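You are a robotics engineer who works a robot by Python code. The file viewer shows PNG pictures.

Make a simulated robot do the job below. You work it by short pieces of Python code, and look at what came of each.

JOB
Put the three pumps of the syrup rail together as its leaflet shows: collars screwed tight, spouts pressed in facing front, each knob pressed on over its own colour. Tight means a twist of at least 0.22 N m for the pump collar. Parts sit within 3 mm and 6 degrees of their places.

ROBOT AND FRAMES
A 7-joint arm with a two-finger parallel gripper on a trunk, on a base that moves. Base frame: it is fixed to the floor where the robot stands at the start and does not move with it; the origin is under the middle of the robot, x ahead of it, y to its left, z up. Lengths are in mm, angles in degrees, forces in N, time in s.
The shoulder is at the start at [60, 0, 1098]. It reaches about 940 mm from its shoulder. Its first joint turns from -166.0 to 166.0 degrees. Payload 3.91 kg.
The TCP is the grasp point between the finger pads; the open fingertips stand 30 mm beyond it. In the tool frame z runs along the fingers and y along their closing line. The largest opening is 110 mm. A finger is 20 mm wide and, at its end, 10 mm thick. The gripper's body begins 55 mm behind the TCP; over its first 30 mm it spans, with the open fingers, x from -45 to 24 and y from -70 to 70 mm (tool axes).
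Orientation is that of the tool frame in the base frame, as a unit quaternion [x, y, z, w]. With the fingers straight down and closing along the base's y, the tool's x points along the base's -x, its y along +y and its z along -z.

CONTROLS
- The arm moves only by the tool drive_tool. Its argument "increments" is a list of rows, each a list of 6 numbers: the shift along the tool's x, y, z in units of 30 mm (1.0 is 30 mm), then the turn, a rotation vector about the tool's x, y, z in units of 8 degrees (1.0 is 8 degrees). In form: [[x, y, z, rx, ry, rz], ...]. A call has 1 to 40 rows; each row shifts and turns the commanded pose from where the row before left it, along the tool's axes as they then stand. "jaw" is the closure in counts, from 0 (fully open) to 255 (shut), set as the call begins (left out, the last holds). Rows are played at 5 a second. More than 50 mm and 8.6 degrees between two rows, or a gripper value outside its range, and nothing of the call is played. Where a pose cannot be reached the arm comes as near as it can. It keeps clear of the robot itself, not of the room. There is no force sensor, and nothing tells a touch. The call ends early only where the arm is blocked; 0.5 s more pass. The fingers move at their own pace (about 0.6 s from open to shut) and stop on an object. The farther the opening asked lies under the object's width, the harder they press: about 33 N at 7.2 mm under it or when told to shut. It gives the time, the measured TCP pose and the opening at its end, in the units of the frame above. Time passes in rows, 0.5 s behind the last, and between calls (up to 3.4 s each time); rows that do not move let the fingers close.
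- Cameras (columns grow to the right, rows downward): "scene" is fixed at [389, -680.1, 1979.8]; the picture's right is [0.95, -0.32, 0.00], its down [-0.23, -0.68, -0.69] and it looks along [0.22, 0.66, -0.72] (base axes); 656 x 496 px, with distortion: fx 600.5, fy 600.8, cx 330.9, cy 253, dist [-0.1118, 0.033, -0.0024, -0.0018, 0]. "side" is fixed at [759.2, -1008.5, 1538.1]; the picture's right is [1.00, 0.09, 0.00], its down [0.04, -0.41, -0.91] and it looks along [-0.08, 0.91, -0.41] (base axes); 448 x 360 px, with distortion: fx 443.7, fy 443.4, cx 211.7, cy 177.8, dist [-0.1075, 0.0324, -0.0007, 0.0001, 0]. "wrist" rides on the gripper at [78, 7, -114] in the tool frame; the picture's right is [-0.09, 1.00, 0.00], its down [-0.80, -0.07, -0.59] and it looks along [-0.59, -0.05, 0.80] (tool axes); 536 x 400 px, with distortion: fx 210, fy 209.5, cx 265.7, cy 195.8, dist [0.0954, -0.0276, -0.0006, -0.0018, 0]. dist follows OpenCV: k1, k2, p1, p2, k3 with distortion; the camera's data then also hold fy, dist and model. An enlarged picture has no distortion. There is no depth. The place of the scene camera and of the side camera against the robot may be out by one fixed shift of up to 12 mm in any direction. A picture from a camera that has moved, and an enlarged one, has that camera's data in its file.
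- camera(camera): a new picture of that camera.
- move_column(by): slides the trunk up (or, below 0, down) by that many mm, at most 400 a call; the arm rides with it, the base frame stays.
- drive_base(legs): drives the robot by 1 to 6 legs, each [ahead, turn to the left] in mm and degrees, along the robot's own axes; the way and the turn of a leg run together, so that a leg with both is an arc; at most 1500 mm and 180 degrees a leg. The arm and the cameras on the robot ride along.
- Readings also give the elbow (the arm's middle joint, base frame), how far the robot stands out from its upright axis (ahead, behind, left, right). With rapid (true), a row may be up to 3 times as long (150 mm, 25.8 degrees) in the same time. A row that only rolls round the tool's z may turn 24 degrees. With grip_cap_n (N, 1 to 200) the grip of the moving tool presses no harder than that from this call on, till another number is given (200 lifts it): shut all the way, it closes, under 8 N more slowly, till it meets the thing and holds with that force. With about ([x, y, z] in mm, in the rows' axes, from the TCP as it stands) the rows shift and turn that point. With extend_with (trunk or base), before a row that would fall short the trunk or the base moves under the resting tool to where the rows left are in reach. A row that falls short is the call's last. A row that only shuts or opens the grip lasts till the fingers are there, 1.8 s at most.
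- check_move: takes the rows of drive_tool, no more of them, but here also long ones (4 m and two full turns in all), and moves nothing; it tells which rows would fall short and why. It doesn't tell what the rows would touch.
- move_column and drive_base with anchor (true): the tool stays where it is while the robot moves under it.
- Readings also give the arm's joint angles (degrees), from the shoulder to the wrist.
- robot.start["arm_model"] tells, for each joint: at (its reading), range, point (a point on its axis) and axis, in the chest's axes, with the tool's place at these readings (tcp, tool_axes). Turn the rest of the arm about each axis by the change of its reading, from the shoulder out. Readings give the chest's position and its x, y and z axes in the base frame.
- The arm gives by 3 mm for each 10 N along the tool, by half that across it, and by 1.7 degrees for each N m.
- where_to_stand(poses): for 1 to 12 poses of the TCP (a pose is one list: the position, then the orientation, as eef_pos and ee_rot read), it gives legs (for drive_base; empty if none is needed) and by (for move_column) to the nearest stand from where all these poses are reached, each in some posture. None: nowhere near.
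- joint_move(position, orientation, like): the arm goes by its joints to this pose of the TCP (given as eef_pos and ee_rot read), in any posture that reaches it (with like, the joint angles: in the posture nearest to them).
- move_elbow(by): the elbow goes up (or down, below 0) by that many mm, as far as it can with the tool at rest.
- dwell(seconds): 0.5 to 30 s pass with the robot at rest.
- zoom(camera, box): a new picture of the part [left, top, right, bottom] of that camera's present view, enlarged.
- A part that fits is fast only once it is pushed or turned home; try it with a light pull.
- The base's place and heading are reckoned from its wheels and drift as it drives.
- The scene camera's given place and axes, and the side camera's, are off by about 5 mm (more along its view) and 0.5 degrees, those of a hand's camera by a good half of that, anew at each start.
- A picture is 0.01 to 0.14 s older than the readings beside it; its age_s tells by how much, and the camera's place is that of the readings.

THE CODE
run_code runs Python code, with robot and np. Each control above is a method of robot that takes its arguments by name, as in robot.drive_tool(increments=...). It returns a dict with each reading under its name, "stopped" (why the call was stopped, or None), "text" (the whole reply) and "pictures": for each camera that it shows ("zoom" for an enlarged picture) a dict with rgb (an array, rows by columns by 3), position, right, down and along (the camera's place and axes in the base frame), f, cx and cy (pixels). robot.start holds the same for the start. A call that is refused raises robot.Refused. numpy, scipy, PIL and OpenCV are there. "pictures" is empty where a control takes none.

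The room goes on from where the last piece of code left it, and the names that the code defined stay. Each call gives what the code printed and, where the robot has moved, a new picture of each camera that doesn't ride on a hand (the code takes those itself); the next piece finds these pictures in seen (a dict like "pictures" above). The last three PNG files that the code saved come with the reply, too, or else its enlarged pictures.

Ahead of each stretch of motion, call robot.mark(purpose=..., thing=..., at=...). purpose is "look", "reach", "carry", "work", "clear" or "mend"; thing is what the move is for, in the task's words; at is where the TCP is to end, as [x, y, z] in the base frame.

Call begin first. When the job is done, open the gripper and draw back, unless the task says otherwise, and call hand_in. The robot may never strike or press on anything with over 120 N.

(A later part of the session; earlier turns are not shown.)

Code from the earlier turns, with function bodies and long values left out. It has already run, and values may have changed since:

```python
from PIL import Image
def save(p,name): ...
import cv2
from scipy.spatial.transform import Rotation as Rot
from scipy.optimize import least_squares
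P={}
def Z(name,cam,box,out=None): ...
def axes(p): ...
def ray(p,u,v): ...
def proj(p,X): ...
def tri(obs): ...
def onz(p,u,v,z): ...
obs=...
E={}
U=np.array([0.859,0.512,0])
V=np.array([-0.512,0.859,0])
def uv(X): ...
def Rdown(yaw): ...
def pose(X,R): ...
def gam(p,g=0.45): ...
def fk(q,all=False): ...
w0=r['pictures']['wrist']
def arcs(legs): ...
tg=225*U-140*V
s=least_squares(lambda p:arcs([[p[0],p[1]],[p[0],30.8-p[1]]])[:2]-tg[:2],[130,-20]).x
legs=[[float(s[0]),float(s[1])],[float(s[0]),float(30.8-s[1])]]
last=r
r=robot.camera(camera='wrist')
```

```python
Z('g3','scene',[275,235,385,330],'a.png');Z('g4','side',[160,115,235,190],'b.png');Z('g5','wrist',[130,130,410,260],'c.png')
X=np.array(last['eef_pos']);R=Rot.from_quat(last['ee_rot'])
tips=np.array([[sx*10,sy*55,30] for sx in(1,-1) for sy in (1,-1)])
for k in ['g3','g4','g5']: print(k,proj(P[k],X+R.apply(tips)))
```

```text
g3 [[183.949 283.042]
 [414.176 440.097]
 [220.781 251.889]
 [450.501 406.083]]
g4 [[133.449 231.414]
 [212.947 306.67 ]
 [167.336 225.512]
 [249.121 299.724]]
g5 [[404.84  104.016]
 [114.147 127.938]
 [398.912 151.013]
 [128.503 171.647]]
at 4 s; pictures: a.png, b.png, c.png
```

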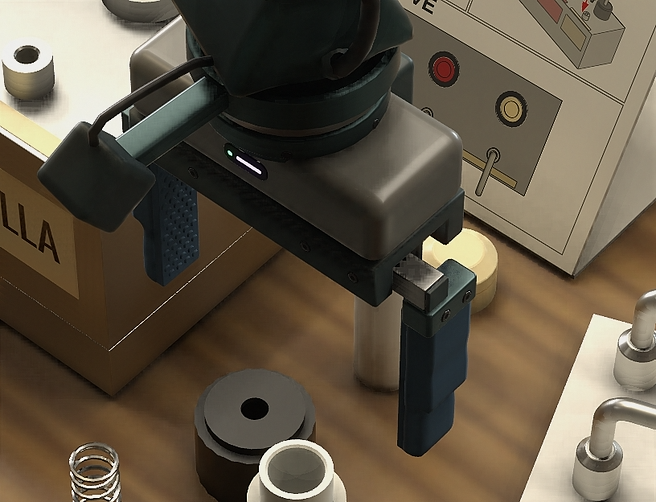

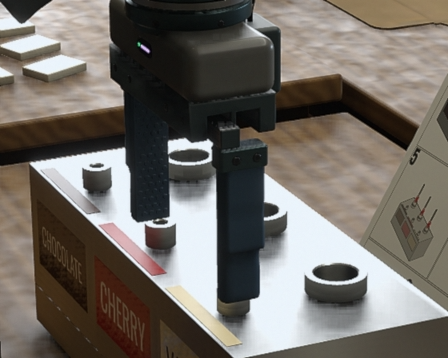

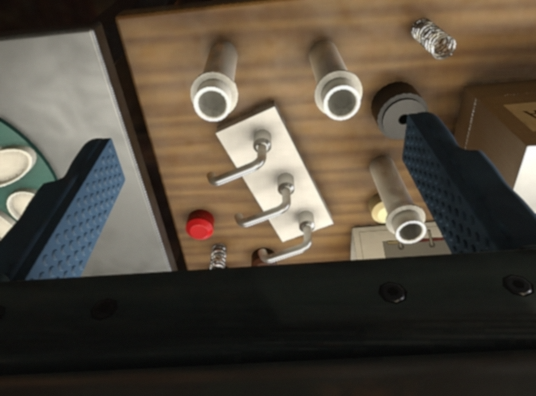

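```python
SH={}   # shot id -> dict(X,R,stand)
VW={}   # picture name -> (camera, shot)
def shot(sid,r,stand): SH[sid]=dict(X=np.array(r['eef_pos']),R=Rot.from_quat(r['ee_rot']),stand=stand,q=r['joint angles'],op=r['opening'])
shot(0,robot.start,0);shot(1,last,1)
for k in P:
    c='scene' if abs(P[k]['position'][2]-1979.8)<1 else 'side' if abs(P[k]['position'][2]-1538.1)<1 else 'wrist'
    VW[k]=(c,1 if (k.startswith('w2') or k in('g3','g4','g5')) else 0)
for s,k in [(0,'w0'),(1,'w2')]:
    print(SH[s]['R'].inv().apply(P[k]['position']-SH[s]['X']),SH[s]['R'].inv().apply(axes(P[k])))
OB=[]
def add(k,*o):
    for a in o: OB.append((k,a[0],float(a[1]),float(a[2]),a[3] if len(a)>3 else 1.0))
for k,o in obs.items():
    if k not in('trayb',): add(k,*o)
add('bar3',('w2a',76,170));add('bar2',('w2a',297,167));add('spr1',('w2a',467,73,2));add('kR',('w2c',73,272));add('bar1',('w2c',459,278))
add('sockR',('w2b',440,302));add('nipV',('w2b',243,201));add('cFR',('w2b',80,136))
add('vFR',('w2b',121,139),('s2',289,322));add('vBR',('w2b',117,160),('s2',302,310));add('vFL',('w2b',362,119),('s2',135,224));add('vBL',('w2b',358,140),('s2',150,211))
add('rFR',('w2b',420,114),('s2',102,201),('s1',433,484));add('rBR',('w2b',410,135),('s2',117,190),('s1',452,470))
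add('trayc',('w2c',103,97));add('tray2',('w2c',317,263),('s4',103,96));add('tray3',('w2c',226,295),('s4',250,136))
TOB=[((10,55,30),'g5',408,114,2),((10,-55,30),'g5',111,138,2),((-10,55,30),'g5',402,157,2),((-10,-55,30),'g5',125,181,2),
((10,55,30),'g3',165,287,3),((-10,55,30),'g3',198,258,3),((10,-55,30),'g3',397,443,3),((10,55,30),'g4',133,222,3),((-10,55,30),'g4',168,217,3),((10,-55,30),'g4',217,298,3)]
CAL={'scene':np.zeros(6),'side':np.zeros(6),'wrist':np.zeros(6)}
NS={};ST={}
def standT(st,ST):
    d=ST.get(st,np.zeros(3)); return Rot.from_euler('z',d[2],degrees=True).as_matrix(),np.array([d[0],d[1],0])
PIV=np.array([700.,300,0])
def cor(k,CAL_=None,NS_=None,ST_=None):
    CAL_=CAL if CAL_ is None else CAL_;NS_=NS if NS_ is None else NS_;ST_=ST if ST_ is None else ST_
    p=dict(P[k]);c,s=VW[k];A=axes(p);o=np.array(p['position'],float);d=CAL_[c]
    u_,_,vt=np.linalg.svd(A);A=u_@vt
    o=o+A.T@d[:3];A=Rot.from_rotvec(np.radians(d[3:])).as_matrix().T@A
    if c=='wrist':
        n=NS_.get(s,np.zeros(6));Rn=Rot.from_rotvec(np.radians(n[3:])).as_matrix();X=SH[s]['X']
        o=X+Rn@(o-X)+n[:3];A=A@Rn.T
        Rs,ts=standT(SH[s]['stand'],ST_);o=PIV+Rs@(o-PIV)+ts;A=A@Rs.T
    p['position']=o;p['right'],p['down'],p['along']=A
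    return p
def toolpose(s,NS_=None,ST_=None):
    NS_=NS if NS_ is None else NS_;ST_=ST if ST_ is None else ST_
    n=NS_.get(s,np.zeros(6));Rn=Rot.from_rotvec(np.radians(n[3:])).as_matrix();Rs,ts=standT(SH[s]['stand'],ST_)
    return PIV+Rs@(SH[s]['X']+n[:3]-PIV)+ts,Rs@Rn@SH[s]['R'].as_matrix()
def BA(verbose=True,sp=0.5,sr=0.1):
    cnt={}
    for o in OB: cnt.setdefault(o[0],set()).add(VW[o[1]] if VW[o[1]][0]=='wrist' else VW[o[1]][0])
    keys=[k for k in cnt if len(cnt[k])>1];ob=[o for o in OB if o[0] in keys]
    for k in keys:
        if k not in E: E[k]=tri([(cor(o[1]),o[2],o[3]) for o in ob if o[0]==k])[0]
    shots=sorted({VW[o[1]][1] for o in ob if VW[o[1]][0]=='wrist'}|{VW[o[1]][1] for o in TOB})
    stands=sorted({SH[s]['stand'] for s in shots}-{1})
    pics=sorted({o[1] for o in ob}|{o[1] for o in TOB});ki={k:i for i,k in enumerate(keys)}
    byp={p:[o for o in ob if o[1]==p] for p in pics};byt={p:[o for o in TOB if o[1]==p] for p in pics}
    def unpack(x):
        C={'scene':x[0:6],'side':x[6:12],'wrist':x[12:18]};i=18
        N={s:x[i+6*j:i+6*j+6] for j,s in enumerate(shots)};i+=6*len(shots)
        S={s:x[i+3*j:i+3*j+3] for j,s in enumerate(stands)};i+=3*len(stands)
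        return C,N,S,x[i:].reshape(-1,3)
    x0=np.concatenate([CAL['scene'],CAL['side'],CAL['wrist']]+[NS.get(s,np.zeros(6)) for s in shots]+[ST.get(s,np.zeros(3)) for s in stands]+[E[k] for k in keys])
    lab=[]
    def f(x,L=False):
        C,N,S,X=unpack(x);res=[]
        for pn in pics:
            p=cor(pn,C,N,S);o=byp[pn]
            if o:
                a=np.array([q[2:] for q in o]);res.append(((proj(p,X[[ki[q[0]] for q in o]])-a[:,:2])/a[:,2:]).ravel())
                if L: lab.extend([(q[0],pn) for q in o])
            o=byt[pn]
            if o:
                T,M=toolpose(VW[pn][1],N,S);a=np.array([q[2:] for q in o],float)
                res.append(((proj(p,T+np.array([q[0] for q in o])@M.T)-a[:,:2])/a[:,2:]).ravel())
                if L: lab.extend([(q[0],pn) for q in o])
        res+= [C['scene']/[12,12,12,.5,.5,.5],C['side']/[12,12,12,.5,.5,.5],C['wrist']/[3,3,3,.35,.35,.35]]
        res+= [N[s]/[sp,sp,sp,sr,sr,sr] for s in shots]+[S[s]/[5,5,.5] for s in stands]
        return np.concatenate(res)
    s=least_squares(f,x0,loss='soft_l1',f_scale=2.0,x_scale='jac',max_nfev=30)
    C,N,S,X=unpack(s.x);CAL.update(C);NS.update(N);ST.update(S)
    for k in keys: E[k]=X[ki[k]]
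    r=f(s.x,True)[:2*len(lab)].reshape(-1,2)
    cov=np.linalg.inv(s.jac.T@s.jac);sd=np.sqrt(np.diag(cov))
    global SD; SD={k:sd[len(sd)-3*len(keys):].reshape(-1,3)[ki[k]] for k in keys}
    if verbose:
        print('rms',np.sqrt((r**2).mean()),[(l,np.round(e,1)) for l,e in zip(lab,r) if np.abs(e).max()>2.5]);print(CAL,sd[12:18],ST)
BA()
for k in E: print(k,E[k],uv(E[k]),SD.get(k))
```

```text
[  78.67     7.2   -115.158] [[-0.089  0.996  0.002]
 [-0.803 -0.071 -0.592]
 [-0.59  -0.054  0.806]]
[  77.868    7.237 -114.6  ] [[-0.089  0.996  0.001]
 [-0.8   -0.071 -0.595]
 [-0.593 -0.054  0.803]]
rms 0.5045417413512688 [(('kR', 'w2c'), array([0.2, 3.5]))]
{'scene': array([0.152, 4.42 , 7.029, 0.257, 0.363, 0.154]), 'side': array([-0.218,  3.221, -5.915, -0.067, -0.018,  0.194]), 'wrist': array([ 0.436, -3.389,  3.123,  0.169, -0.106,  0.07 ])} [0.814 0.842 0.969 0.25  0.228 0.199] {}
sockC [530.366 617.998 924.152] [771.999 259.313 924.152] [2.424 6.685 4.462]
sockR [598.834 505.403 922.763] [773.165 127.539 922.763] [2.061 4.923 3.426]
sockV [667.589 389.087 922.603] [772.672  -7.58  922.603] [1.892 4.019 3.245]
nipC [460.012 576.703 927.762] [690.422 259.862 927.762] [2.375 6.333 4.36 ]
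nipR [528.653 462.449 927.328] [690.887 126.573 927.328] [1.933 4.852 3.652]
nipV [597.317 348.07  926.76 ] [691.307  -6.834 926.76 ] [1.598 3.634 3.05 ]
cFL [394.725 620.06  912.676] [656.539 330.532 912.676] [2.699 7.062 4.814]
cBL [539.084 708.468 910.891] [825.808 332.563 910.891] [2.738 7.927 5.06 ]
cFR [607.332 266.581 909.256] [658.188 -81.961 909.256] [1.447 2.795 2.823]
cBR [752.058 352.024 908.679] [826.254 -82.665 908.679] [2.139 3.721 3.218]
bar1 [741.009 245.358 896.635] [ 762.15  -168.634  896.635] [1.896 2.531 2.751]
bar2 [645.635  99.806 897.898] [ 605.701 -244.832  897.898] [1.281 1.487 2.283]
bar3 [694.571  -1.729 898.199] [ 595.751 -357.106  898.199] [1.387 1.186 2.177]
col1 [662.784 210.857 800.067] [ 677.291 -158.219  800.067] [1.836 3.136 3.639]
col2 [1015.942  252.588  799.398] [1002.019 -303.189  799.398] [3.781 3.722 4.247]
col3 [1037.223  132.894  797.153] [ 959.016 -416.902  797.153] [3.811 3.112 4.092]
kV [792.085 281.309 787.046] [ 824.431 -163.903  787.046] [2.486 3.737 4.023]
kC [962.162 178.244 783.296] [ 917.758 -339.515  783.296] [3.422 3.325 4.215]
kR [932.884  60.418 783.747] [ 832.282 -425.737  783.747] [3.031 2.164 3.49 ]
spr1 [576.659 181.279 831.269] [ 588.165 -139.531  831.269] [1.506 2.417 3.088]
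spr2 [1045.446  342.649  824.13 ] [1073.475 -240.933  824.13 ] [4.095 4.408 4.423]
spr3 [974.56  105.174 825.92 ] [ 890.996 -408.63   825.92 ] [3.277 2.712 3.646]
pl2 [1033.653  429.957  878.247] [1108.046 -159.897  878.247] [4.088 4.963 4.304]
pl3 [1085.329  378.136  878.133] [1125.903 -230.87   878.133] [4.356 4.644 4.279]
b1 [1103.413  293.317  770.735] [1098.01  -312.988  770.735] [4.548 4.358 4.846]
b2 [1137.541  251.305  768.897] [1105.816 -366.55   768.897] [4.76  4.189 4.878]
b3 [1171.045  207.864  767.793] [1112.354 -421.02   767.793] [4.975 4.032 4.91 ]
pl1 [389.365 477.697 887.378] [579.046 210.987 887.378] [2.353 5.37  4.234]
trayc [779.774  25.052 778.888] [ 682.652 -377.724  778.888] [2.168 1.762 3.214]
trayb [777.253  26.555 762.317] [ 681.257 -375.143  762.317] None
vFR [598.786 275.738 919.524] [655.535 -69.72  919.524] [ 3.429 16.306 17.354]
vBR [604.525 268.286 934.347] [656.65  -79.059 934.347] [ 3.564 15.779 16.546]
vFL [544.389 378.837 909.192] [661.594  46.693 909.192] [1.707 5.003 4.271]
vBL [552.368 375.148 919.447] [666.559  39.44  919.447] [1.678 4.953 4.173]
rFR [531.463 400.004 910.123] [661.329  71.494 910.123] [1.758 4.305 3.584]
rBR [540.518 401.865 913.82 ] [670.06   68.457 913.82 ] [1.752 4.363 3.601]
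tray2 [843.389 228.794 779.005] [ 841.614 -235.281  779.005] [3.041 3.363 4.698]
tray3 [907.175 181.938 774.514] [ 872.415 -308.189  774.514] [3.278 2.949 4.365]
at 4 s; pictures: none, as the robot has not moved
```

```python
def rawpix(cam,X):
    # pixel of world point X in the camera's present full view
    r=robot.camera(camera=cam);p=r['pictures'][cam];P['_t']=p;VW['_t']=(cam,CUR[0]);return proj(cor('_t'),X),p
CUR=[1]
def ZA(name,cam,X,half,out=None):
    # zoom round world point X, half = half width in mm
    (c,),p=rawpix(cam,X);q=cor('_t');dist=np.linalg.norm(np.array(X)-q['position'])
    H,W=p['rgb'].shape[:2]
    dep=(np.array(X)-q['position'])@q['along']
    h=max(p['f']*half/dep,W/14);hv=h*H/W
    b=[max(0,c[0]-h),max(0,c[1]-hv),min(W-1,c[0]+h),min(H-1,c[1]+hv)]
    Z(name,cam,np.round(b),out);VW[name]=(cam,CUR[0]);return P[name]
def circ(X,r,n=72,a0=0,a1=360):
    t=np.radians(np.linspace(a0,a1,n));return np.array(X)+np.stack([r*np.cos(t),r*np.sin(t),0*t],1)
def draw(name,curves,out,sc=2,pts=(),g=0.75,crop=None):
    p=cor(name);im=cv2.resize(gam(p,g),None,fx=sc,fy=sc,interpolation=cv2.INTER_CUBIC)
    cols=[(255,0,0),(0,255,0),(0,128,255),(255,0,255),(0,255,255),(255,255,0)]
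    for i,c in enumerate(curves):
        for u in (proj(p,c)+.5)*sc-.5: cv2.circle(im,(int(round(u[0]*16)),int(round(u[1]*16))),12,cols[i%6],-1,cv2.LINE_AA,4)
    for X in pts:
        u=(proj(p,X)[0]+.5)*sc-.5;cv2.drawMarker(im,(int(round(u[0])),int(round(u[1]))),(255,0,0),cv2.MARKER_CROSS,10,1)
    if crop: im=im[int(crop[1]*sc):int(crop[3]*sc),int(crop[0]*sc):int(crop[2]*sc)]
    if out: Image.fromarray(im).save(out)
    return im
B=E['bar3']
ZA('m1','scene',B-[0,0,60],100);ZA('m2','side',B-[0,0,60],100)
cs=[circ(B,16,36),circ(B,12,36),circ(B-[0,0,20],22,36),circ(B-[0,0,138],16,36)]
draw('m1',cs,'a.png',crop=(200,50,460,460));draw('m2',cs,'b.png',sc=2.5,crop=(120,20,340,340))
S_=E['sockR'];draw('s1',[circ(S_,24,36),circ(S_,17,36),circ(S_-[0,0,13],24,36),circ(E['nipR'],13,36),circ(E['nipR'],6,24),circ(E['nipR']-[0,0,18],13,36)],'c.png',sc=3,crop=(340,220,620,440))
```

```text
at 4 s; pictures: a.png, b.png, c.png
```

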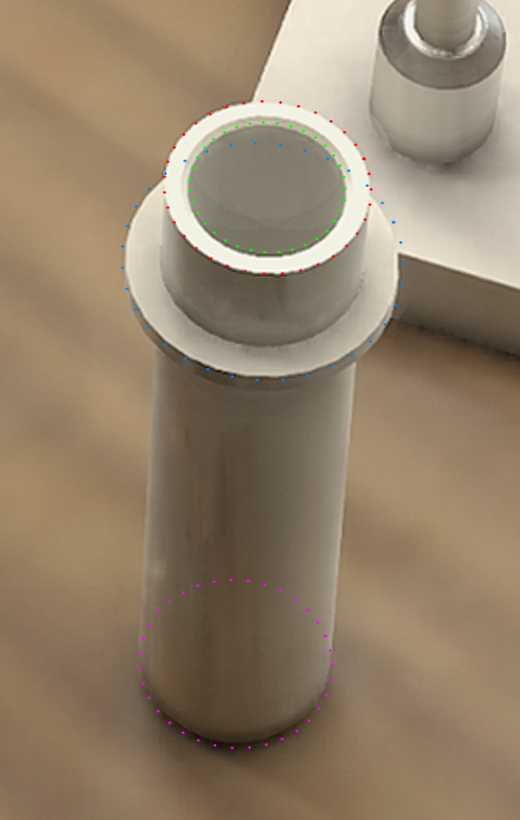

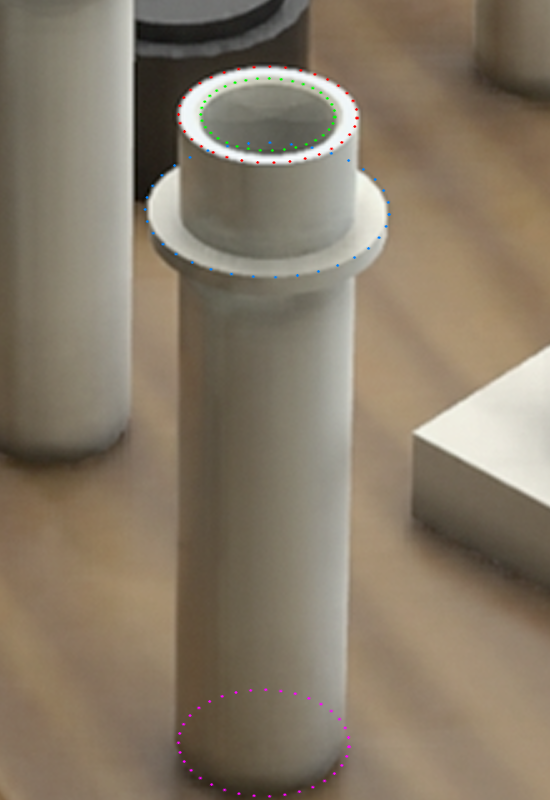

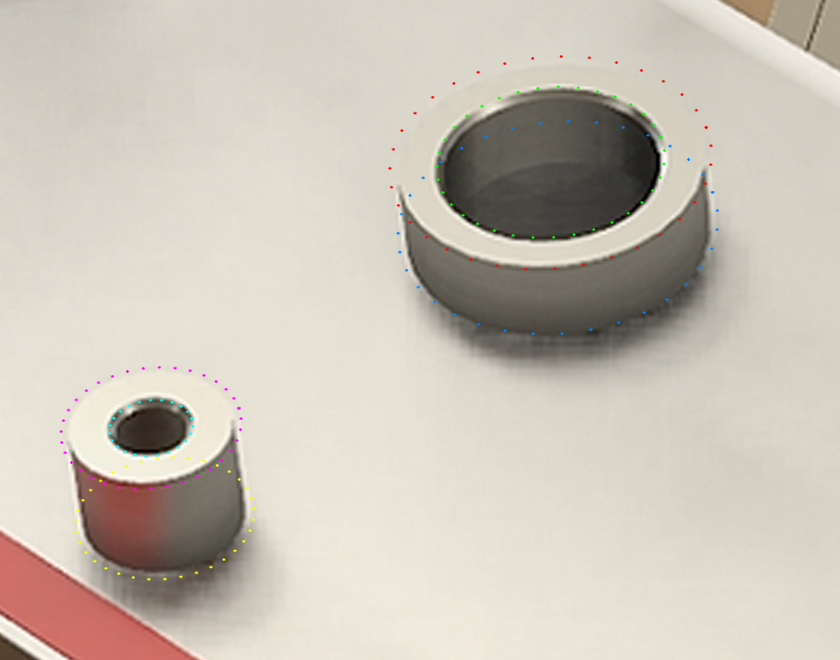

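```python
from scipy.spatial.transform import Slerp
YAW=30.8
def W(u,v,z): return u*U/np.linalg.norm(U)+v*V/np.linalg.norm(V)+np.array([0,0,z])
CMD=[np.array(last['eef_pos'],float),Rot.from_quat(last['ee_rot'])]
STAND=[1];LOG=[]
def jawof(w): return int(np.clip(round(255*(1-w/110.)),0,255))
def plan(wps,start=None,acc=14.,wmax=8.0):
    # wps: (X,R or None,speed mm/row,blend mm)
    X0,R0=start or CMD;Xs=[np.array(X0,float)];Rs=[R0];Vs=[];Bs=[0]
    for w in wps:
        Xs.append(np.array(w[0],float));Rs.append(w[1] if w[1] is not None else Rs[-1]);Vs.append(w[2] if len(w)>2 else 42);Bs.append(w[3] if len(w)>3 else 40)
    n=len(Vs);L=[np.linalg.norm(Xs[i+1]-Xs[i]) for i in range(n)]
    def at(t):
        i=min(int(t),n-1);f=t-i;return Xs[i]+(Xs[i+1]-Xs[i])*f
    T=np.linspace(0,n,n*400+1);Q=np.array([at(t) for t in T])
    for i in range(1,n):
        b=min(Bs[i],L[i-1]*.5,L[i]*.5)
        if b<0.5: continue
        ta,tb=i-b/L[i-1],i+b/L[i];m=(T>ta)&(T<tb);t=T[m];s=np.where(t<i,.5*(t-ta)/(i-ta),.5+.5*(t-i)/(tb-i))[:,None]
        Q[m]=(1-s)**2*at(ta)+2*s*(1-s)*Xs[i]+s*s*at(tb)
    RR=Slerp(np.arange(n+1),Rot.concatenate(Rs))(T)
    ds=np.linalg.norm(np.diff(Q,axis=0),axis=1);dw=np.degrees((RR[:-1].inv()*RR[1:]).magnitude())
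    vl=np.array([Vs[min(int(t),n-1)] for t in T[:-1]],float)
    de=np.maximum(np.maximum(ds,dw*vl/wmax),1e-9)
    v=np.concatenate([[min(acc*.6,vl[0])],np.minimum(vl[:-1],vl[1:]),[min(acc*.4,vl[-1])]])
    for i in range(len(de)): v[i+1]=min(v[i+1],np.sqrt(v[i]**2+2*acc*de[i]))
    for i in range(len(de)-1,-1,-1): v[i]=min(v[i],np.sqrt(v[i+1]**2+2*acc*de[i]))
    tt=np.concatenate([[0],np.cumsum(de/(.5*(v[1:]+v[:-1])))]);N=max(1,int(np.ceil(tt[-1]-1e-6)))
    ts=np.interp(np.linspace(0,tt[-1],N+1),tt,T)
    Xp=np.stack([np.interp(ts,T,Q[:,j]) for j in range(3)],1);Rp=Slerp(np.arange(n+1),Rot.concatenate(Rs))(np.clip(ts,0,n))
    rows=[list(map(float,np.r_[Rp[i].inv().apply(Xp[i+1]-Xp[i])/30,np.degrees((Rp[i].inv()*Rp[i+1]).as_rotvec())/8])) for i in range(N)]
    return rows,(Xs[-1],Rs[-1])
def after(r,quiet=False):
    global last
    last=r;CUR[0]=max(SH)+1;shot(CUR[0],r,STAND[0]);SH[CUR[0]]['cmd']=(CMD[0].copy(),CMD[1])
    X=np.array(r['eef_pos']);R=Rot.from_quat(r['ee_rot'])
    e=X-CMD[0];ew=np.degrees((R*CMD[1].inv()).as_rotvec());LOG.append((CUR[0],e,ew))
    if not quiet: print('shot',CUR[0],'t',r['time'],'stopped',r['stopped'],'pos',X,'uv',np.round(uv(X),1),'err',np.round(e,1),np.round(ew,2),'open',r['opening'],'q',r['joint angles'],'chest',r['chest position'])
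    return e,ew
def go(wps,w=None,cap=None,check=True,quiet=False,**k):
    rows,end=plan(wps,**k)
    assert len(rows)<=40,len(rows)
    if check:
        c=robot.check_move(increments=rows)
        if not quiet: print('check:',c['text'][:300])
        if CHK(c): raise Exception('falls short: '+c['text'])
    a=dict(increments=rows)
    if w is not None: a['jaw']=jawof(w)
    if cap is not None: a['grip_cap_n']=cap
    r=robot.drive_tool(**a);CMD[0],CMD[1]=end[0].copy(),end[1]
    e=after(r,quiet)
    if r['stopped']: print(r['text']);raise Exception('stopped')
    return e
B=E['bar3']
rows,end=plan([(B+[0,0,110],Rdown(YAW),42,60),(B+[0,0,52],None,30)]);print(np.round(rows,2))
print(robot.check_move(increments=rows))
rows,end=plan([(W(1200,-400,900),Rdown(YAW),42,60)]);print(robot.check_move(increments=rows))
```

```text
[[-0.19 -0.14  0.36  0.    0.   -0.01]
 [-0.36 -0.26  0.66  0.    0.   -0.01]
 [-0.51 -0.38  0.95  0.    0.   -0.02]
 [-0.55 -0.41  1.03  0.    0.   -0.02]
 [-0.4  -0.3   0.96  0.    0.   -0.02]
 [-0.12 -0.09  0.87  0.    0.   -0.  ]
 [-0.   -0.    0.71  0.    0.    0.  ]
 [ 0.    0.    0.35  0.    0.    0.  ]]
{'stopped': None, 'text': 'every row is in reach', 'every row is in reach': '', 'pictures': {}}
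{'stopped': None, 'text': 'would fall short: row 13, 14, 15, 16, 17, 18, 19, 20 (row 13: the arm is stretched; short by 16.0 mm and 0.0 degrees; no clear posture reaches the last pose from here; it does with the base 300.0 mm ahead and 0.0 to the left; with extend_with the robot looks for a place from which the rows are in reach)', 'would fall short': 'row 13, 14, 15, 16, 17, 18, 19, 20 (row 13: the arm is stretched; short by 16.0 mm and 0.0 degrees; no clear posture reaches the last pose from here; it does with the base 300.0 mm ahead and 0.0 to the left; with extend_with the robot looks for a place from which the rows are in reach)', 'pictures': {}}
at 4 s; pictures: scene, side
```

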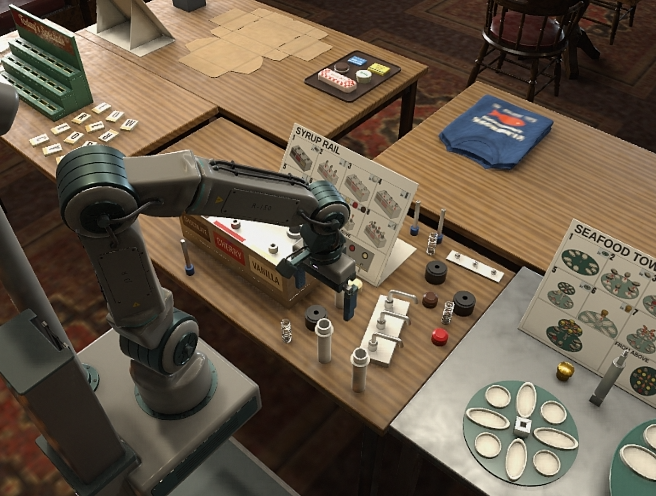

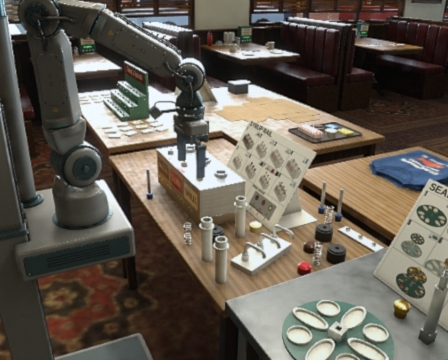

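```python
def CHK(c): return 'every row is in reach' not in c['text']
def mark(p,t,X): robot.mark(purpose=p,thing=t,at=[round(float(a),1) for a in X])
def wfull(out=None):
    k='wf%d'%CUR[0];P[k]=robot.camera(camera='wrist')['pictures']['wrist'];VW[k]=('wrist',CUR[0])
    if out: save(P[k],out)
    return k
mark('reach','pump barrel',B+[0,0,13])
go([(B+[0,0,110],Rdown(YAW),42,60),(B+[0,0,52],None,30)],w=56)
wfull('a.png')
ZA('w3a','wrist',B,45,'b.png')
draw('w3a',[circ(B,16),circ(B,13),circ(B-[0,0,19],21.5)],'b.png')
```

```text
check: every row is in reach
shot 2 t 5.6 stopped None pos [695.   -2.2 952.5] uv [ 595.9 -357.7  952.5] err [ 0.4 -0.5  2.3] [-0.06  0.22 -0.06] open 56.4 q [3.3, 25.8, -35.8, 127.1, 26.6, 34.7, -59.2] chest [255.7, -5.7, 1097.7]
at 6 s; pictures: scene, side, a.png, b.png
```

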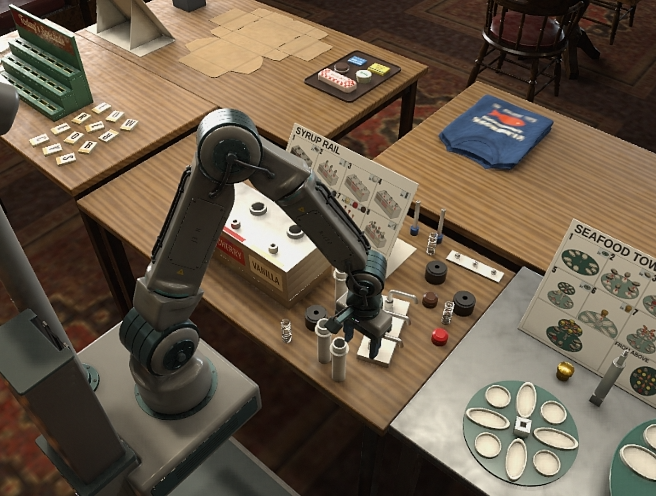

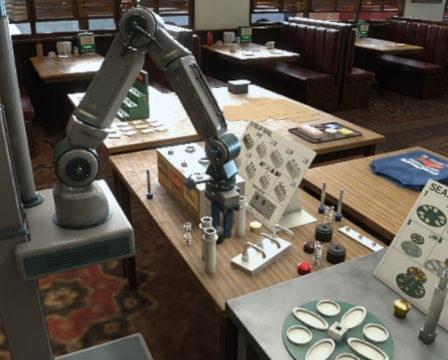

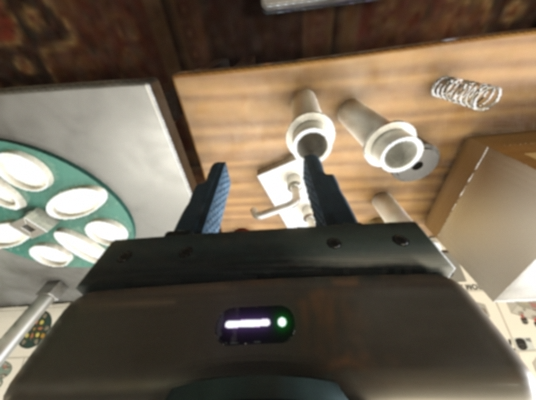

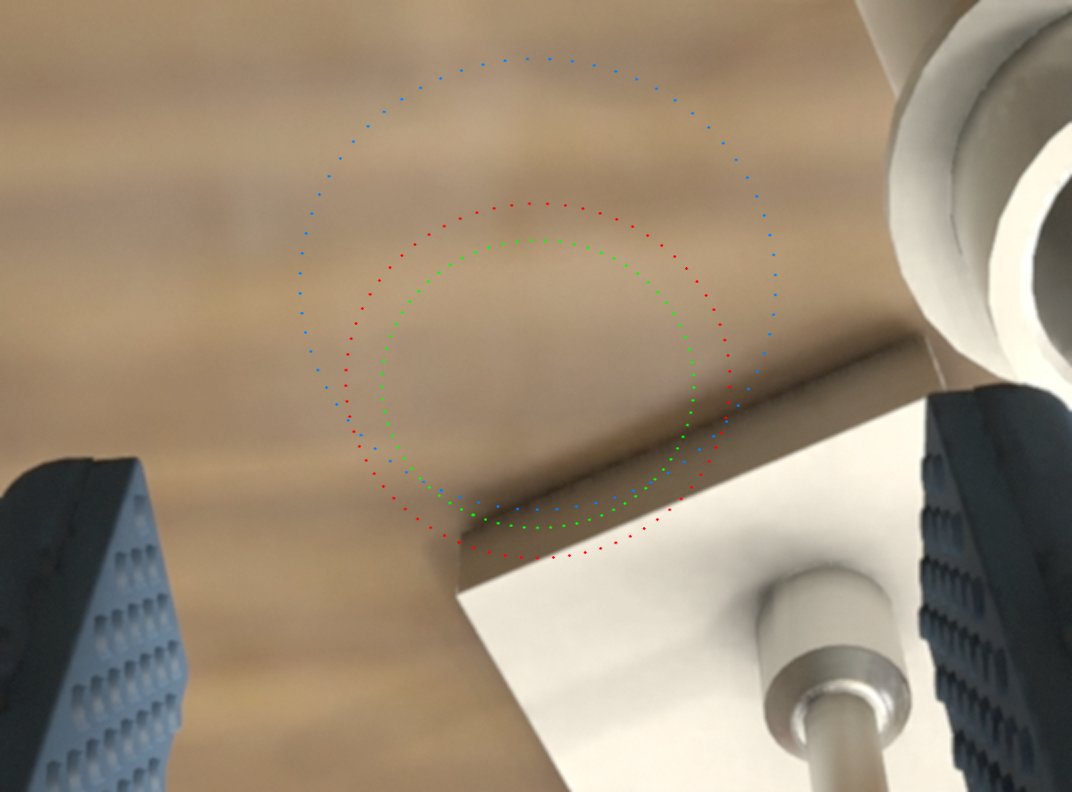

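```python
for c in('scene','side'): VW['_'+c]=(c,CUR[0])
Z('s10','scene',[270,255,400,400],'a.png');VW['s10']=('scene',2)
Z('d10','side',[175,185,305,290],'b.png');VW['d10']=('side',2)
Z('w3b','wrist',[270,70,450,200],'c.png');VW['w3b']=('wrist',2)
```

```text
at 6 s; pictures: a.png, b.png, c.png
```

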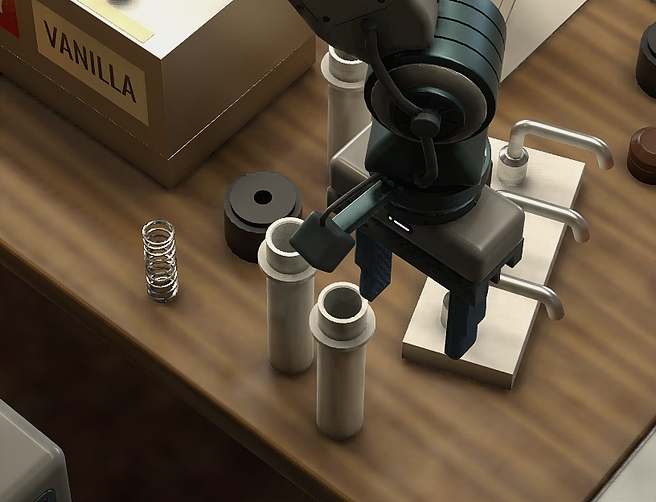

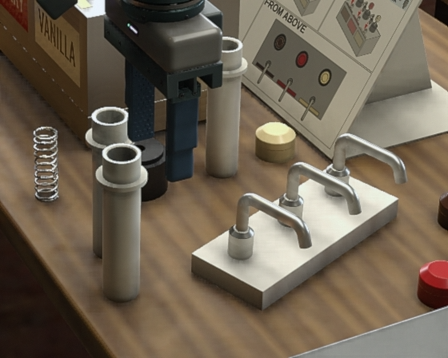

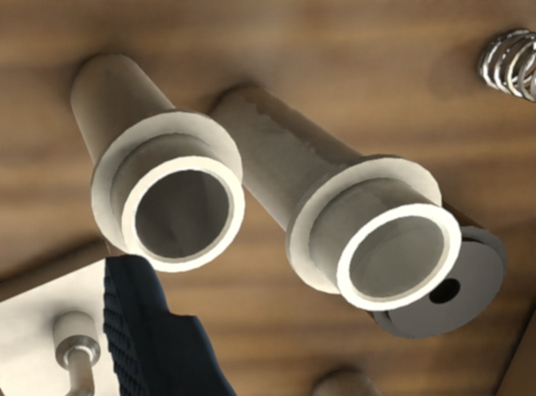

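```python
from scipy.ndimage import map_coordinates,gaussian_filter
def edges(p,im,X,r,pol,a0,a1,rng,n=90):
    pts=circ(X,r,n,a0,a1);u=proj(p,pts);uo=proj(p,circ(X,r+.1,n,a0,a1))
    tg=proj(p,circ(X,r,n,a0+.5,a1+.5))-u;nr=np.stack([tg[:,1],-tg[:,0]],1);nr/=np.linalg.norm(nr,axis=1)[:,None];nr*=np.sign(((uo-u)*nr).sum(1))[:,None]
    s=np.arange(-rng,rng+.01,.25);q=u[:,None]+s[None,:,None]*nr[:,None]
    I=np.stack([map_coordinates(im[...,c],[q[...,1],q[...,0]],order=1,mode='nearest') for c in range(3)],-1)
    G=np.gradient(I,axis=1)*4;g=np.linalg.norm(G,axis=2)/1.73 if pol==0 else G.mean(2)*pol
    j=np.argmax(g*(1-.25*(np.abs(s)/rng)),1);gm=g[np.arange(n),j]
    ok=(j>0)&(j<len(s)-1)&(gm>2.5)&(u[:,0]>2)&(u[:,1]>2)&(u[:,0]<im.shape[1]-3)&(u[:,1]<im.shape[0]-3)
    return np.linspace(a0,a1,n)[ok],(u+s[j][:,None]*nr)[ok],nr[ok],gm[ok]
def fitc(name,X,cs,rngs=(8,4,2.5),free_r=True,free_z=False):
    # cs: (r,dz,polarity[,a0,a1]); polarity +1: brighter outside
    p=cor(name);im=gaussian_filter(p['rgb'].astype(float),(0.8,0.8,0));X=np.array(X,float);rs=[c[0] for c in cs]
    for rng in rngs:
        ed=[edges(p,im,X+[0,0,c[1]],rs[i],c[2],*(c[3:5] if len(c)>3 else (0,356)),rng) for i,c in enumerate(cs)]
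        def f(x):
            o=[]
            for i,(a,u,nr,g) in enumerate(ed):
                t=np.radians(a);r=x[3+i]
                pp=np.array([x[0],x[1],x[2]+cs[i][1]])+np.stack([r*np.cos(t),r*np.sin(t),0*t],1)
                if len(t): o.append(((proj(p,pp)-u)*nr).sum(1)*np.minimum(1,g/10))
            o.append((x[3:]-[c[0] for c in cs])*(1 if free_r else 100));o.append([(x[2]-X[2])*(0.01 if free_z else 100)])
            return np.concatenate(o)
        s=least_squares(f,np.r_[X,rs],loss='cauchy',f_scale=0.5);X=s.x[:3];rs=list(s.x[3:])
    res=s.fun[:-len(cs)-1]
    return X,np.array(rs),(len(res),round(float(np.median(np.abs(res))),2))
def obsc(key,name,X,cs,sig=0.6,**k):
    Xf,rs,q=fitc(name,X,cs,**k);u=proj(cor(name),Xf)[0]
    OB[:]=[o for o in OB if not(o[0]==key and o[1]==name)];add(key,(name,u[0],u[1],sig));print(key,name,Xf,'d',np.round(Xf-X,1),rs,q);return Xf,rs
X3,e=tri([(cor('s10'),343,301),(cor('d10'),122,154),(cor('w3b'),183,214)]);print(X3,uv(X3),e)
BC=[(16,0,-1),(13,0,1)]
for n in['s10','d10','w3b']: obsc('bar3b',n,X3,BC)
for n in['s3','d2','w3b','w2a']: obsc('bar2',n,E['bar2'],BC)
for n in['m1','m2','w2a']: obsc('bar3',n,E['bar3'],BC)
for n in['s2','d2','w2c']: obsc('bar1',n,E['bar1'],BC)
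add('trayc',('w3a',228.5,298));add('trayd',('w3a',463,199),('s10',402,342),('d10',192,255),('w2c',210,46))
add('col1',('w3b',445,291))
TOB+=[((10,28.2,30),'w3a',464,197,3),((10,-28.2,30),'w3a',68,229,3),((-10,28.2,30),'w3a',461,316,4),((-10,-28.2,30),'w3a',93,340,4)]
OB[:]=[o for o in OB if not(o[0]=='trayd' and o[1]=='w3a')]
BA()
for k in['bar1','bar2','bar3','bar3b','sockC','sockR','sockV','trayc']: print(k,E[k],uv(E[k]),SD[k])
print(NS)
```

```text
[661.662  40.2   897.057] [ 588.95  -304.239  897.057] [0.302 0.311 0.35 ]
bar3b s10 [660.816  39.748 897.057] d [-0.8 -0.5 -0. ] [15.81 12.24] (174, 0.24)
bar3b d10 [660.765  41.098 897.057] d [-0.9  0.9  0. ] [16.199 12.184] (179, 0.04)
bar3b w3b [662.535  40.01  897.057] d [ 0.9 -0.2 -0. ] [15.715 12.102] (175, 0.29)
bar2 s3 [645.633  99.436 897.898] d [-0.  -0.4 -0. ] [15.873 12.267] (179, 0.28)
bar2 d2 [645.613 100.174 897.898] d [-0.   0.4  0. ] [16.2   12.117] (179, 0.03)
bar2 w3b [647.275 100.083 897.898] d [ 1.6  0.3 -0. ] [15.861 12.906] (172, 0.1)
bar2 w2a [646.111  99.731 897.898] d [ 0.5 -0.1 -0. ] [15.943 12.3  ] (179, 0.03)
bar3 m1 [694.512  -1.621 898.199] d [-0.1  0.1 -0. ] [15.872 13.014] (177, 0.23)
bar3 m2 [694.809  -2.163 898.199] d [ 0.2 -0.4  0. ] [16.044 12.951] (175, 0.02)
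bar3 w2a [694.704  -1.29  898.199] d [ 0.1  0.4 -0. ] [16.047 12.456] (178, 0.04)
bar1 s2 [740.541 244.923 896.635] d [-0.5 -0.4 -0. ] [15.881 12.245] (180, 0.27)
bar1 d2 [740.647 246.276 896.635] d [-0.4  0.9 -0. ] [16.14  11.725] (180, 0.04)
bar1 w2c [741.197 245.356 896.635] d [ 0.2 -0.  -0. ] [16.013 12.112] (180, 0.24)
rms 0.5469802227394083 [(('kR', 'w2c'), array([0.1, 3.5]))]
{'scene': array([ 0.08 ,  4.814,  4.56 ,  0.285,  0.382, -0.042]), 'side': array([ 1.057,  3.037, -8.237, -0.08 , -0.059, -0.011]), 'wrist': array([-0.009, -4.657,  2.839, -0.032, -0.13 ,  0.02 ])} [0.598 0.574 0.776 0.186 0.191 0.184] {}
bar1 [741.136 244.528 897.641] [ 761.834 -169.412  897.641] [1.284 1.848 1.81 ]
bar2 [646.688  99.172 897.801] [ 606.281 -245.916  897.801] [0.725 1.054 1.381]
bar3 [695.841  -1.577 897.573] [ 596.92  -357.625  897.573] [0.799 0.773 1.446]
bar3b [661.679  38.679 898.023] [ 588.186 -305.555  898.023] [0.703 0.815 1.513]
sockC [529.776 618.383 923.623] [771.69  259.945 923.623] [2.197 5.33  3.591]
sockR [598.691 505.738 922.453] [773.213 127.899 922.453] [1.793 3.928 2.622]
sockV [667.758 389.386 922.491] [772.97   -7.41  922.491] [1.554 3.3   2.57 ]
trayc [781.686  25.425 778.607] [ 684.486 -378.383  778.607] [1.403 1.069 2.195]
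{1: array([ 0.255,  0.009, -0.022,  0.019, -0.04 ,  0.078]), 2: array([-0.259,  0.006,  0.032, -0.033,  0.026, -0.07 ])}
at 6 s; pictures: none, as the robot has not moved
```

```python
for k in['wf2','w3a','w3b']: print(k,P[k]['position'],axes(P[k]).ravel(),P[k]['age_s'])
ZA('t','wrist',E['bar3b'],40);print(P['t']['position'],fitc('t',E['bar3b'],BC))
print(CMD[0]+CMD[1].apply([78.3,7.2,-114.9]))
```

```text
wf2 [ 626.   -34.9 1065.7] [-0.434  0.901  0.003  0.727  0.348  0.592  0.532  0.259 -0.806] 0.1
w3a [ 626.  -35. 1066.] [-0.434  0.901  0.003  0.726  0.348  0.593  0.533  0.26  -0.805] 0.095
w3b [ 626.  -35. 1066.] [-0.434  0.901  0.003  0.726  0.348  0.593  0.533  0.259 -0.805] 0.082
[ 626.  -35. 1066.] (array([661.858,  38.989, 898.023]), array([15.756, 12.342]), (143, 0.21))
[ 623.628  -35.638 1065.099]
at 6 s; pictures: 061_zoom.png
```

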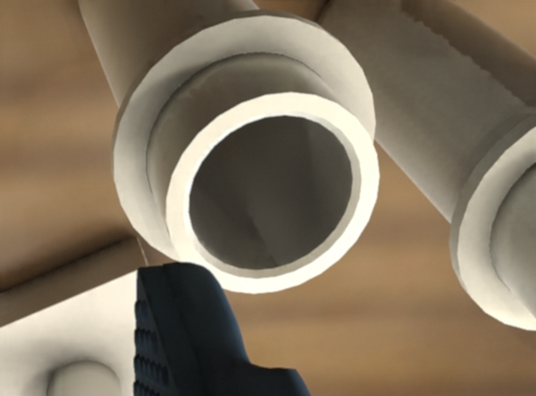

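```python
H0t=np.array([78,7.1,-114.2]);A_=np.array([[-0.089,0.996,0.0],[-0.802,-0.0715,-0.593],[-0.591,-0.053,0.805]]);u_,_,vt=np.linalg.svd(A_);H0A=u_@vt
def camtool(p):
    u_,_,vt=np.linalg.svd(axes(p));R=Rot.from_matrix((u_@vt).T@H0A);return np.array(p['position'])-R.apply(H0t),R
def fuse(s,p):
    d=SH[s];d.setdefault('Xe',d['X']);d.setdefault('Re',d['R']);d['Xc'],d['Rc']=camtool(p)
    d['X']=(d['Xe']+d['Xc'])/2;d['R']=Rot.concatenate([d['Re'],d['Rc']]).mean()
fuse(0,P['w0']);fuse(1,P['w2']);fuse(2,P['w3a'])
def cor(k,CAL_=None,NS_=None,ST_=None):
    CAL_=CAL if CAL_ is None else CAL_
    p=dict(P[k]);c,s=VW[k];d=CAL_[c]
    if c=='wrist':
        T,M=toolpose(s,NS_,ST_);o=T+M@H0t;A=H0A@M.T
    else:
        u_,_,vt=np.linalg.svd(axes(p));A=u_@vt;o=np.array(p['position'],float)
    p['position']=o+A.T@d[:3];p['right'],p['down'],p['along']=Rot.from_rotvec(np.radians(d[3:])).as_matrix().T@A
    return p
def after(r,quiet=False):
    global last
    last=r;s=CUR[0]=max(SH)+1;shot(s,r,STAND[0]);d=SH[s];d['cmd']=(CMD[0].copy(),CMD[1])
    fuse(s,P[wfull()])
    e=d['X']-CMD[0];ew=np.degrees((d['R']*CMD[1].inv()).as_rotvec());LOG.append((s,e,ew))
    if not quiet: print('shot',s,'t',r['time'],r['stopped'],'pos',np.round(d['X'],1),'uv',np.round(uv(d['X']),1),'err',np.round(e,1),'e-c',np.round(d['Xe']-d['Xc'],1),'rot',np.round(ew,2),'open',r['opening'],'q',r['joint angles'],'chest z',r['chest position'][2])
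    return e,ew
BA(sp=0.6)
for k in['bar1','bar2','bar3b']: print(k,E[k],SD[k])
print(NS,toolpose(2)[0]-CMD[0])
```

```text
rms 0.5199294672085656 [(('kR', 'w2c'), array([0.1, 3.6]))]
{'scene': array([-0.053,  3.535,  7.453,  0.234,  0.401, -0.004]), 'side': array([ 0.854,  1.733, -5.616, -0.133, -0.034,  0.04 ]), 'wrist': array([ 0.643, -3.549,  3.511, -0.02 , -0.198,  0.015])} [0.619 0.59  0.767 0.194 0.196 0.181] {}
bar1 [741.341 244.372 897.74 ] [1.32  1.867 1.852]
bar2 [646.963  99.381 898.181] [0.772 1.075 1.42 ]
bar3b [661.896  39.016 898.358] [0.752 0.85  1.536]
{1: array([ 0.275, -0.096,  0.037, -0.003, -0.035,  0.066]), 2: array([-0.281,  0.104, -0.019, -0.012,  0.023, -0.059])} [0.85  0.321 1.911]
at 6 s; pictures: none, as the robot has not moved
```

```python
OFF=np.array([0.6,0.2,1.2])
B=E['bar3b'].copy();G=B+[0,0,13.5]
mark('reach','pump barrel',G)
go([(B+[0,0,48]-OFF,None,30,14),(G-OFF,None,16)],w=46)
ZA('w4a','wrist',B,40)
draw('w4a',[circ(B,16),circ(B,13),circ(B-[0,0,19],21.5)],'a.png')
print(fitc('w4a',B,BC))
ZA('d11','side',B,70,'b.png');ZA('s11','scene',B,70,'c.png')
```

```text
check: every row is in reach
shot 3 t 7.3 None pos [662.2  39.2 910.4] uv [ 588.9 -305.4  910.4] err [ 0.9  0.4 -0.2] e-c [-0.   0.9  0.6] rot [ 0.07  0.12 -0.08] open 46.2 q [1.1, 27.9, -30.4, 134.0, 33.5, 25.5, -59.9] chest z 1098.1
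(array([661.339,  40.551, 898.358]), array([15.664, 12.597]), (150, 0.33))
at 7 s; pictures: scene, side, a.png, b.png, c.png
```

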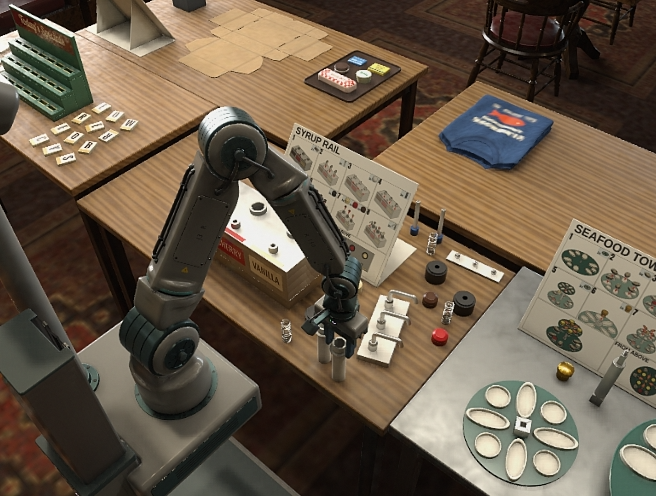

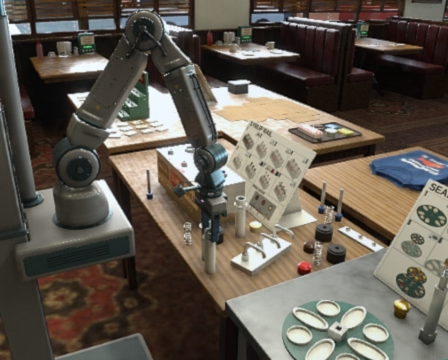

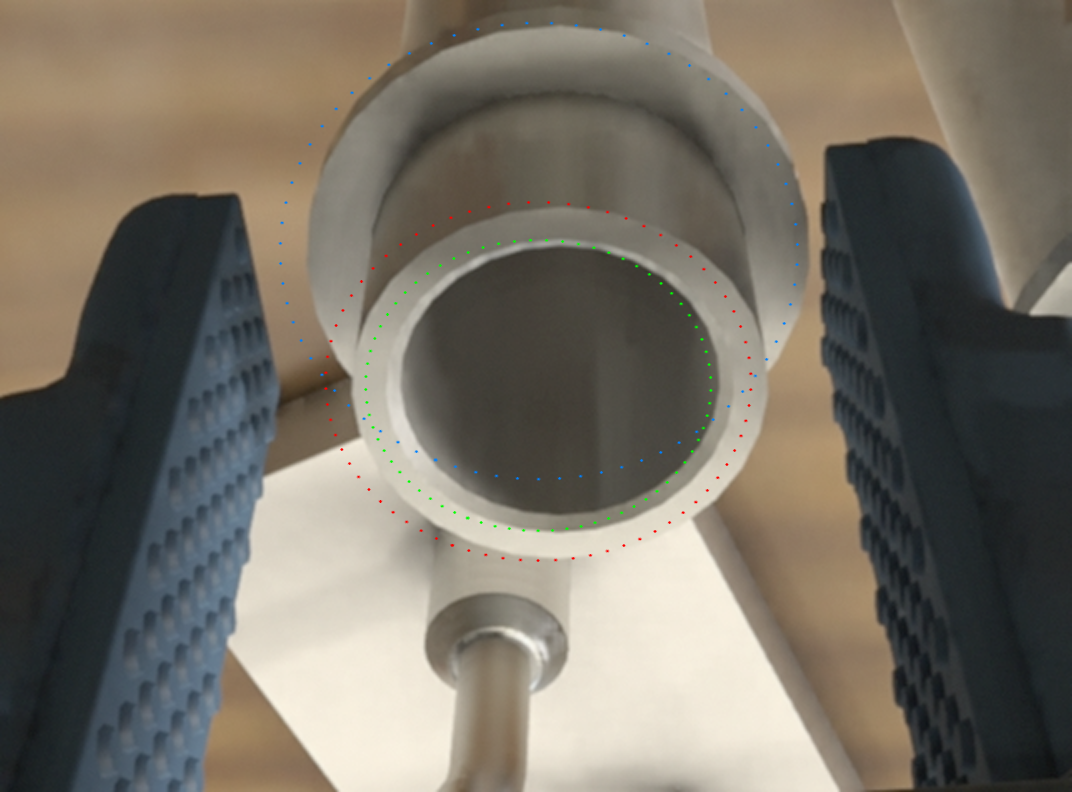

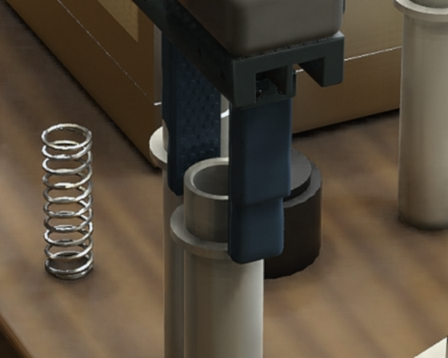

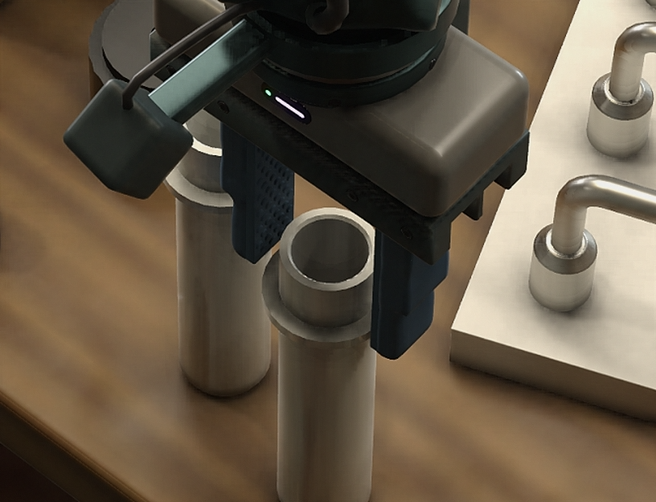

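```python
obsc('bar3b','w4a',B,[(15.8,0,-1,200,400),(12.2,0,0)],rngs=(14,6,3))
obsc('bar3b','s11',B,[(15.8,0,0),(12.2,0,0)])
TOB+=[((10,23.1,30),'w4a',413.5,73.5,2),((10,-23.1,30),'w4a',118.5,97.5,2),((-10,23.1,30),'w4a',411.5,174,4),((-10,-23.1,30),'w4a',139,200,4)]
BA(sp=0.6)
B=E['bar3b'].copy();T,M=toolpose(3);print(B,T,M.T@(B-T),T-CMD[0])
def tl(s,pts): T,M=toolpose(s);return T+np.array(pts,float)@M.T
def fingers(op):
    o=[]
    for sy in(1,-1):
        y=sy*op/2
        o+= [[x,y,30] for x in np.linspace(-10,10,11)]+[[sx*10,y,z] for sx in(1,-1) for z in np.arange(0,30,2)]
    return np.array(o)
cs=[circ(B,15.8),circ(B-[0,0,19],21.3),circ(B-[0,0,19],15.8),tl(3,fingers(46.2))]
draw('w4a',cs,'a.png');draw('s11',cs,'b.png',sc=3,crop=(200,150,460,380));draw('d11',cs,'c.png',sc=4,crop=(140,120,320,290))
```

```text
bar3b w4a [661.263  40.544 898.358] d [-0.6  1.5 -0. ] [15.635 12.403] (139, 0.21)
bar3b s11 [662.138  39.432 898.358] d [0.2 0.4 0. ] [15.855 12.795] (172, 0.33)
rms 0.5504364975190108 [(('kR', 'w2c'), array([0.1, 3.7]))]
{'scene': array([0.494, 5.037, 6.086, 0.309, 0.37 , 0.042]), 'side': array([ 1.321,  3.257, -7.571, -0.065, -0.048,  0.091]), 'wrist': array([ 0.26 , -3.683,  4.141, -0.015, -0.086,  0.072])} [0.543 0.523 0.694 0.179 0.18  0.168] {}
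[661.984  39.987 897.485] [662.488  38.522 910.406] [-0.329  1.491 12.923] [ 1.193 -0.294 -0.252]
at 7 s; pictures: a.png, b.png, c.png
```

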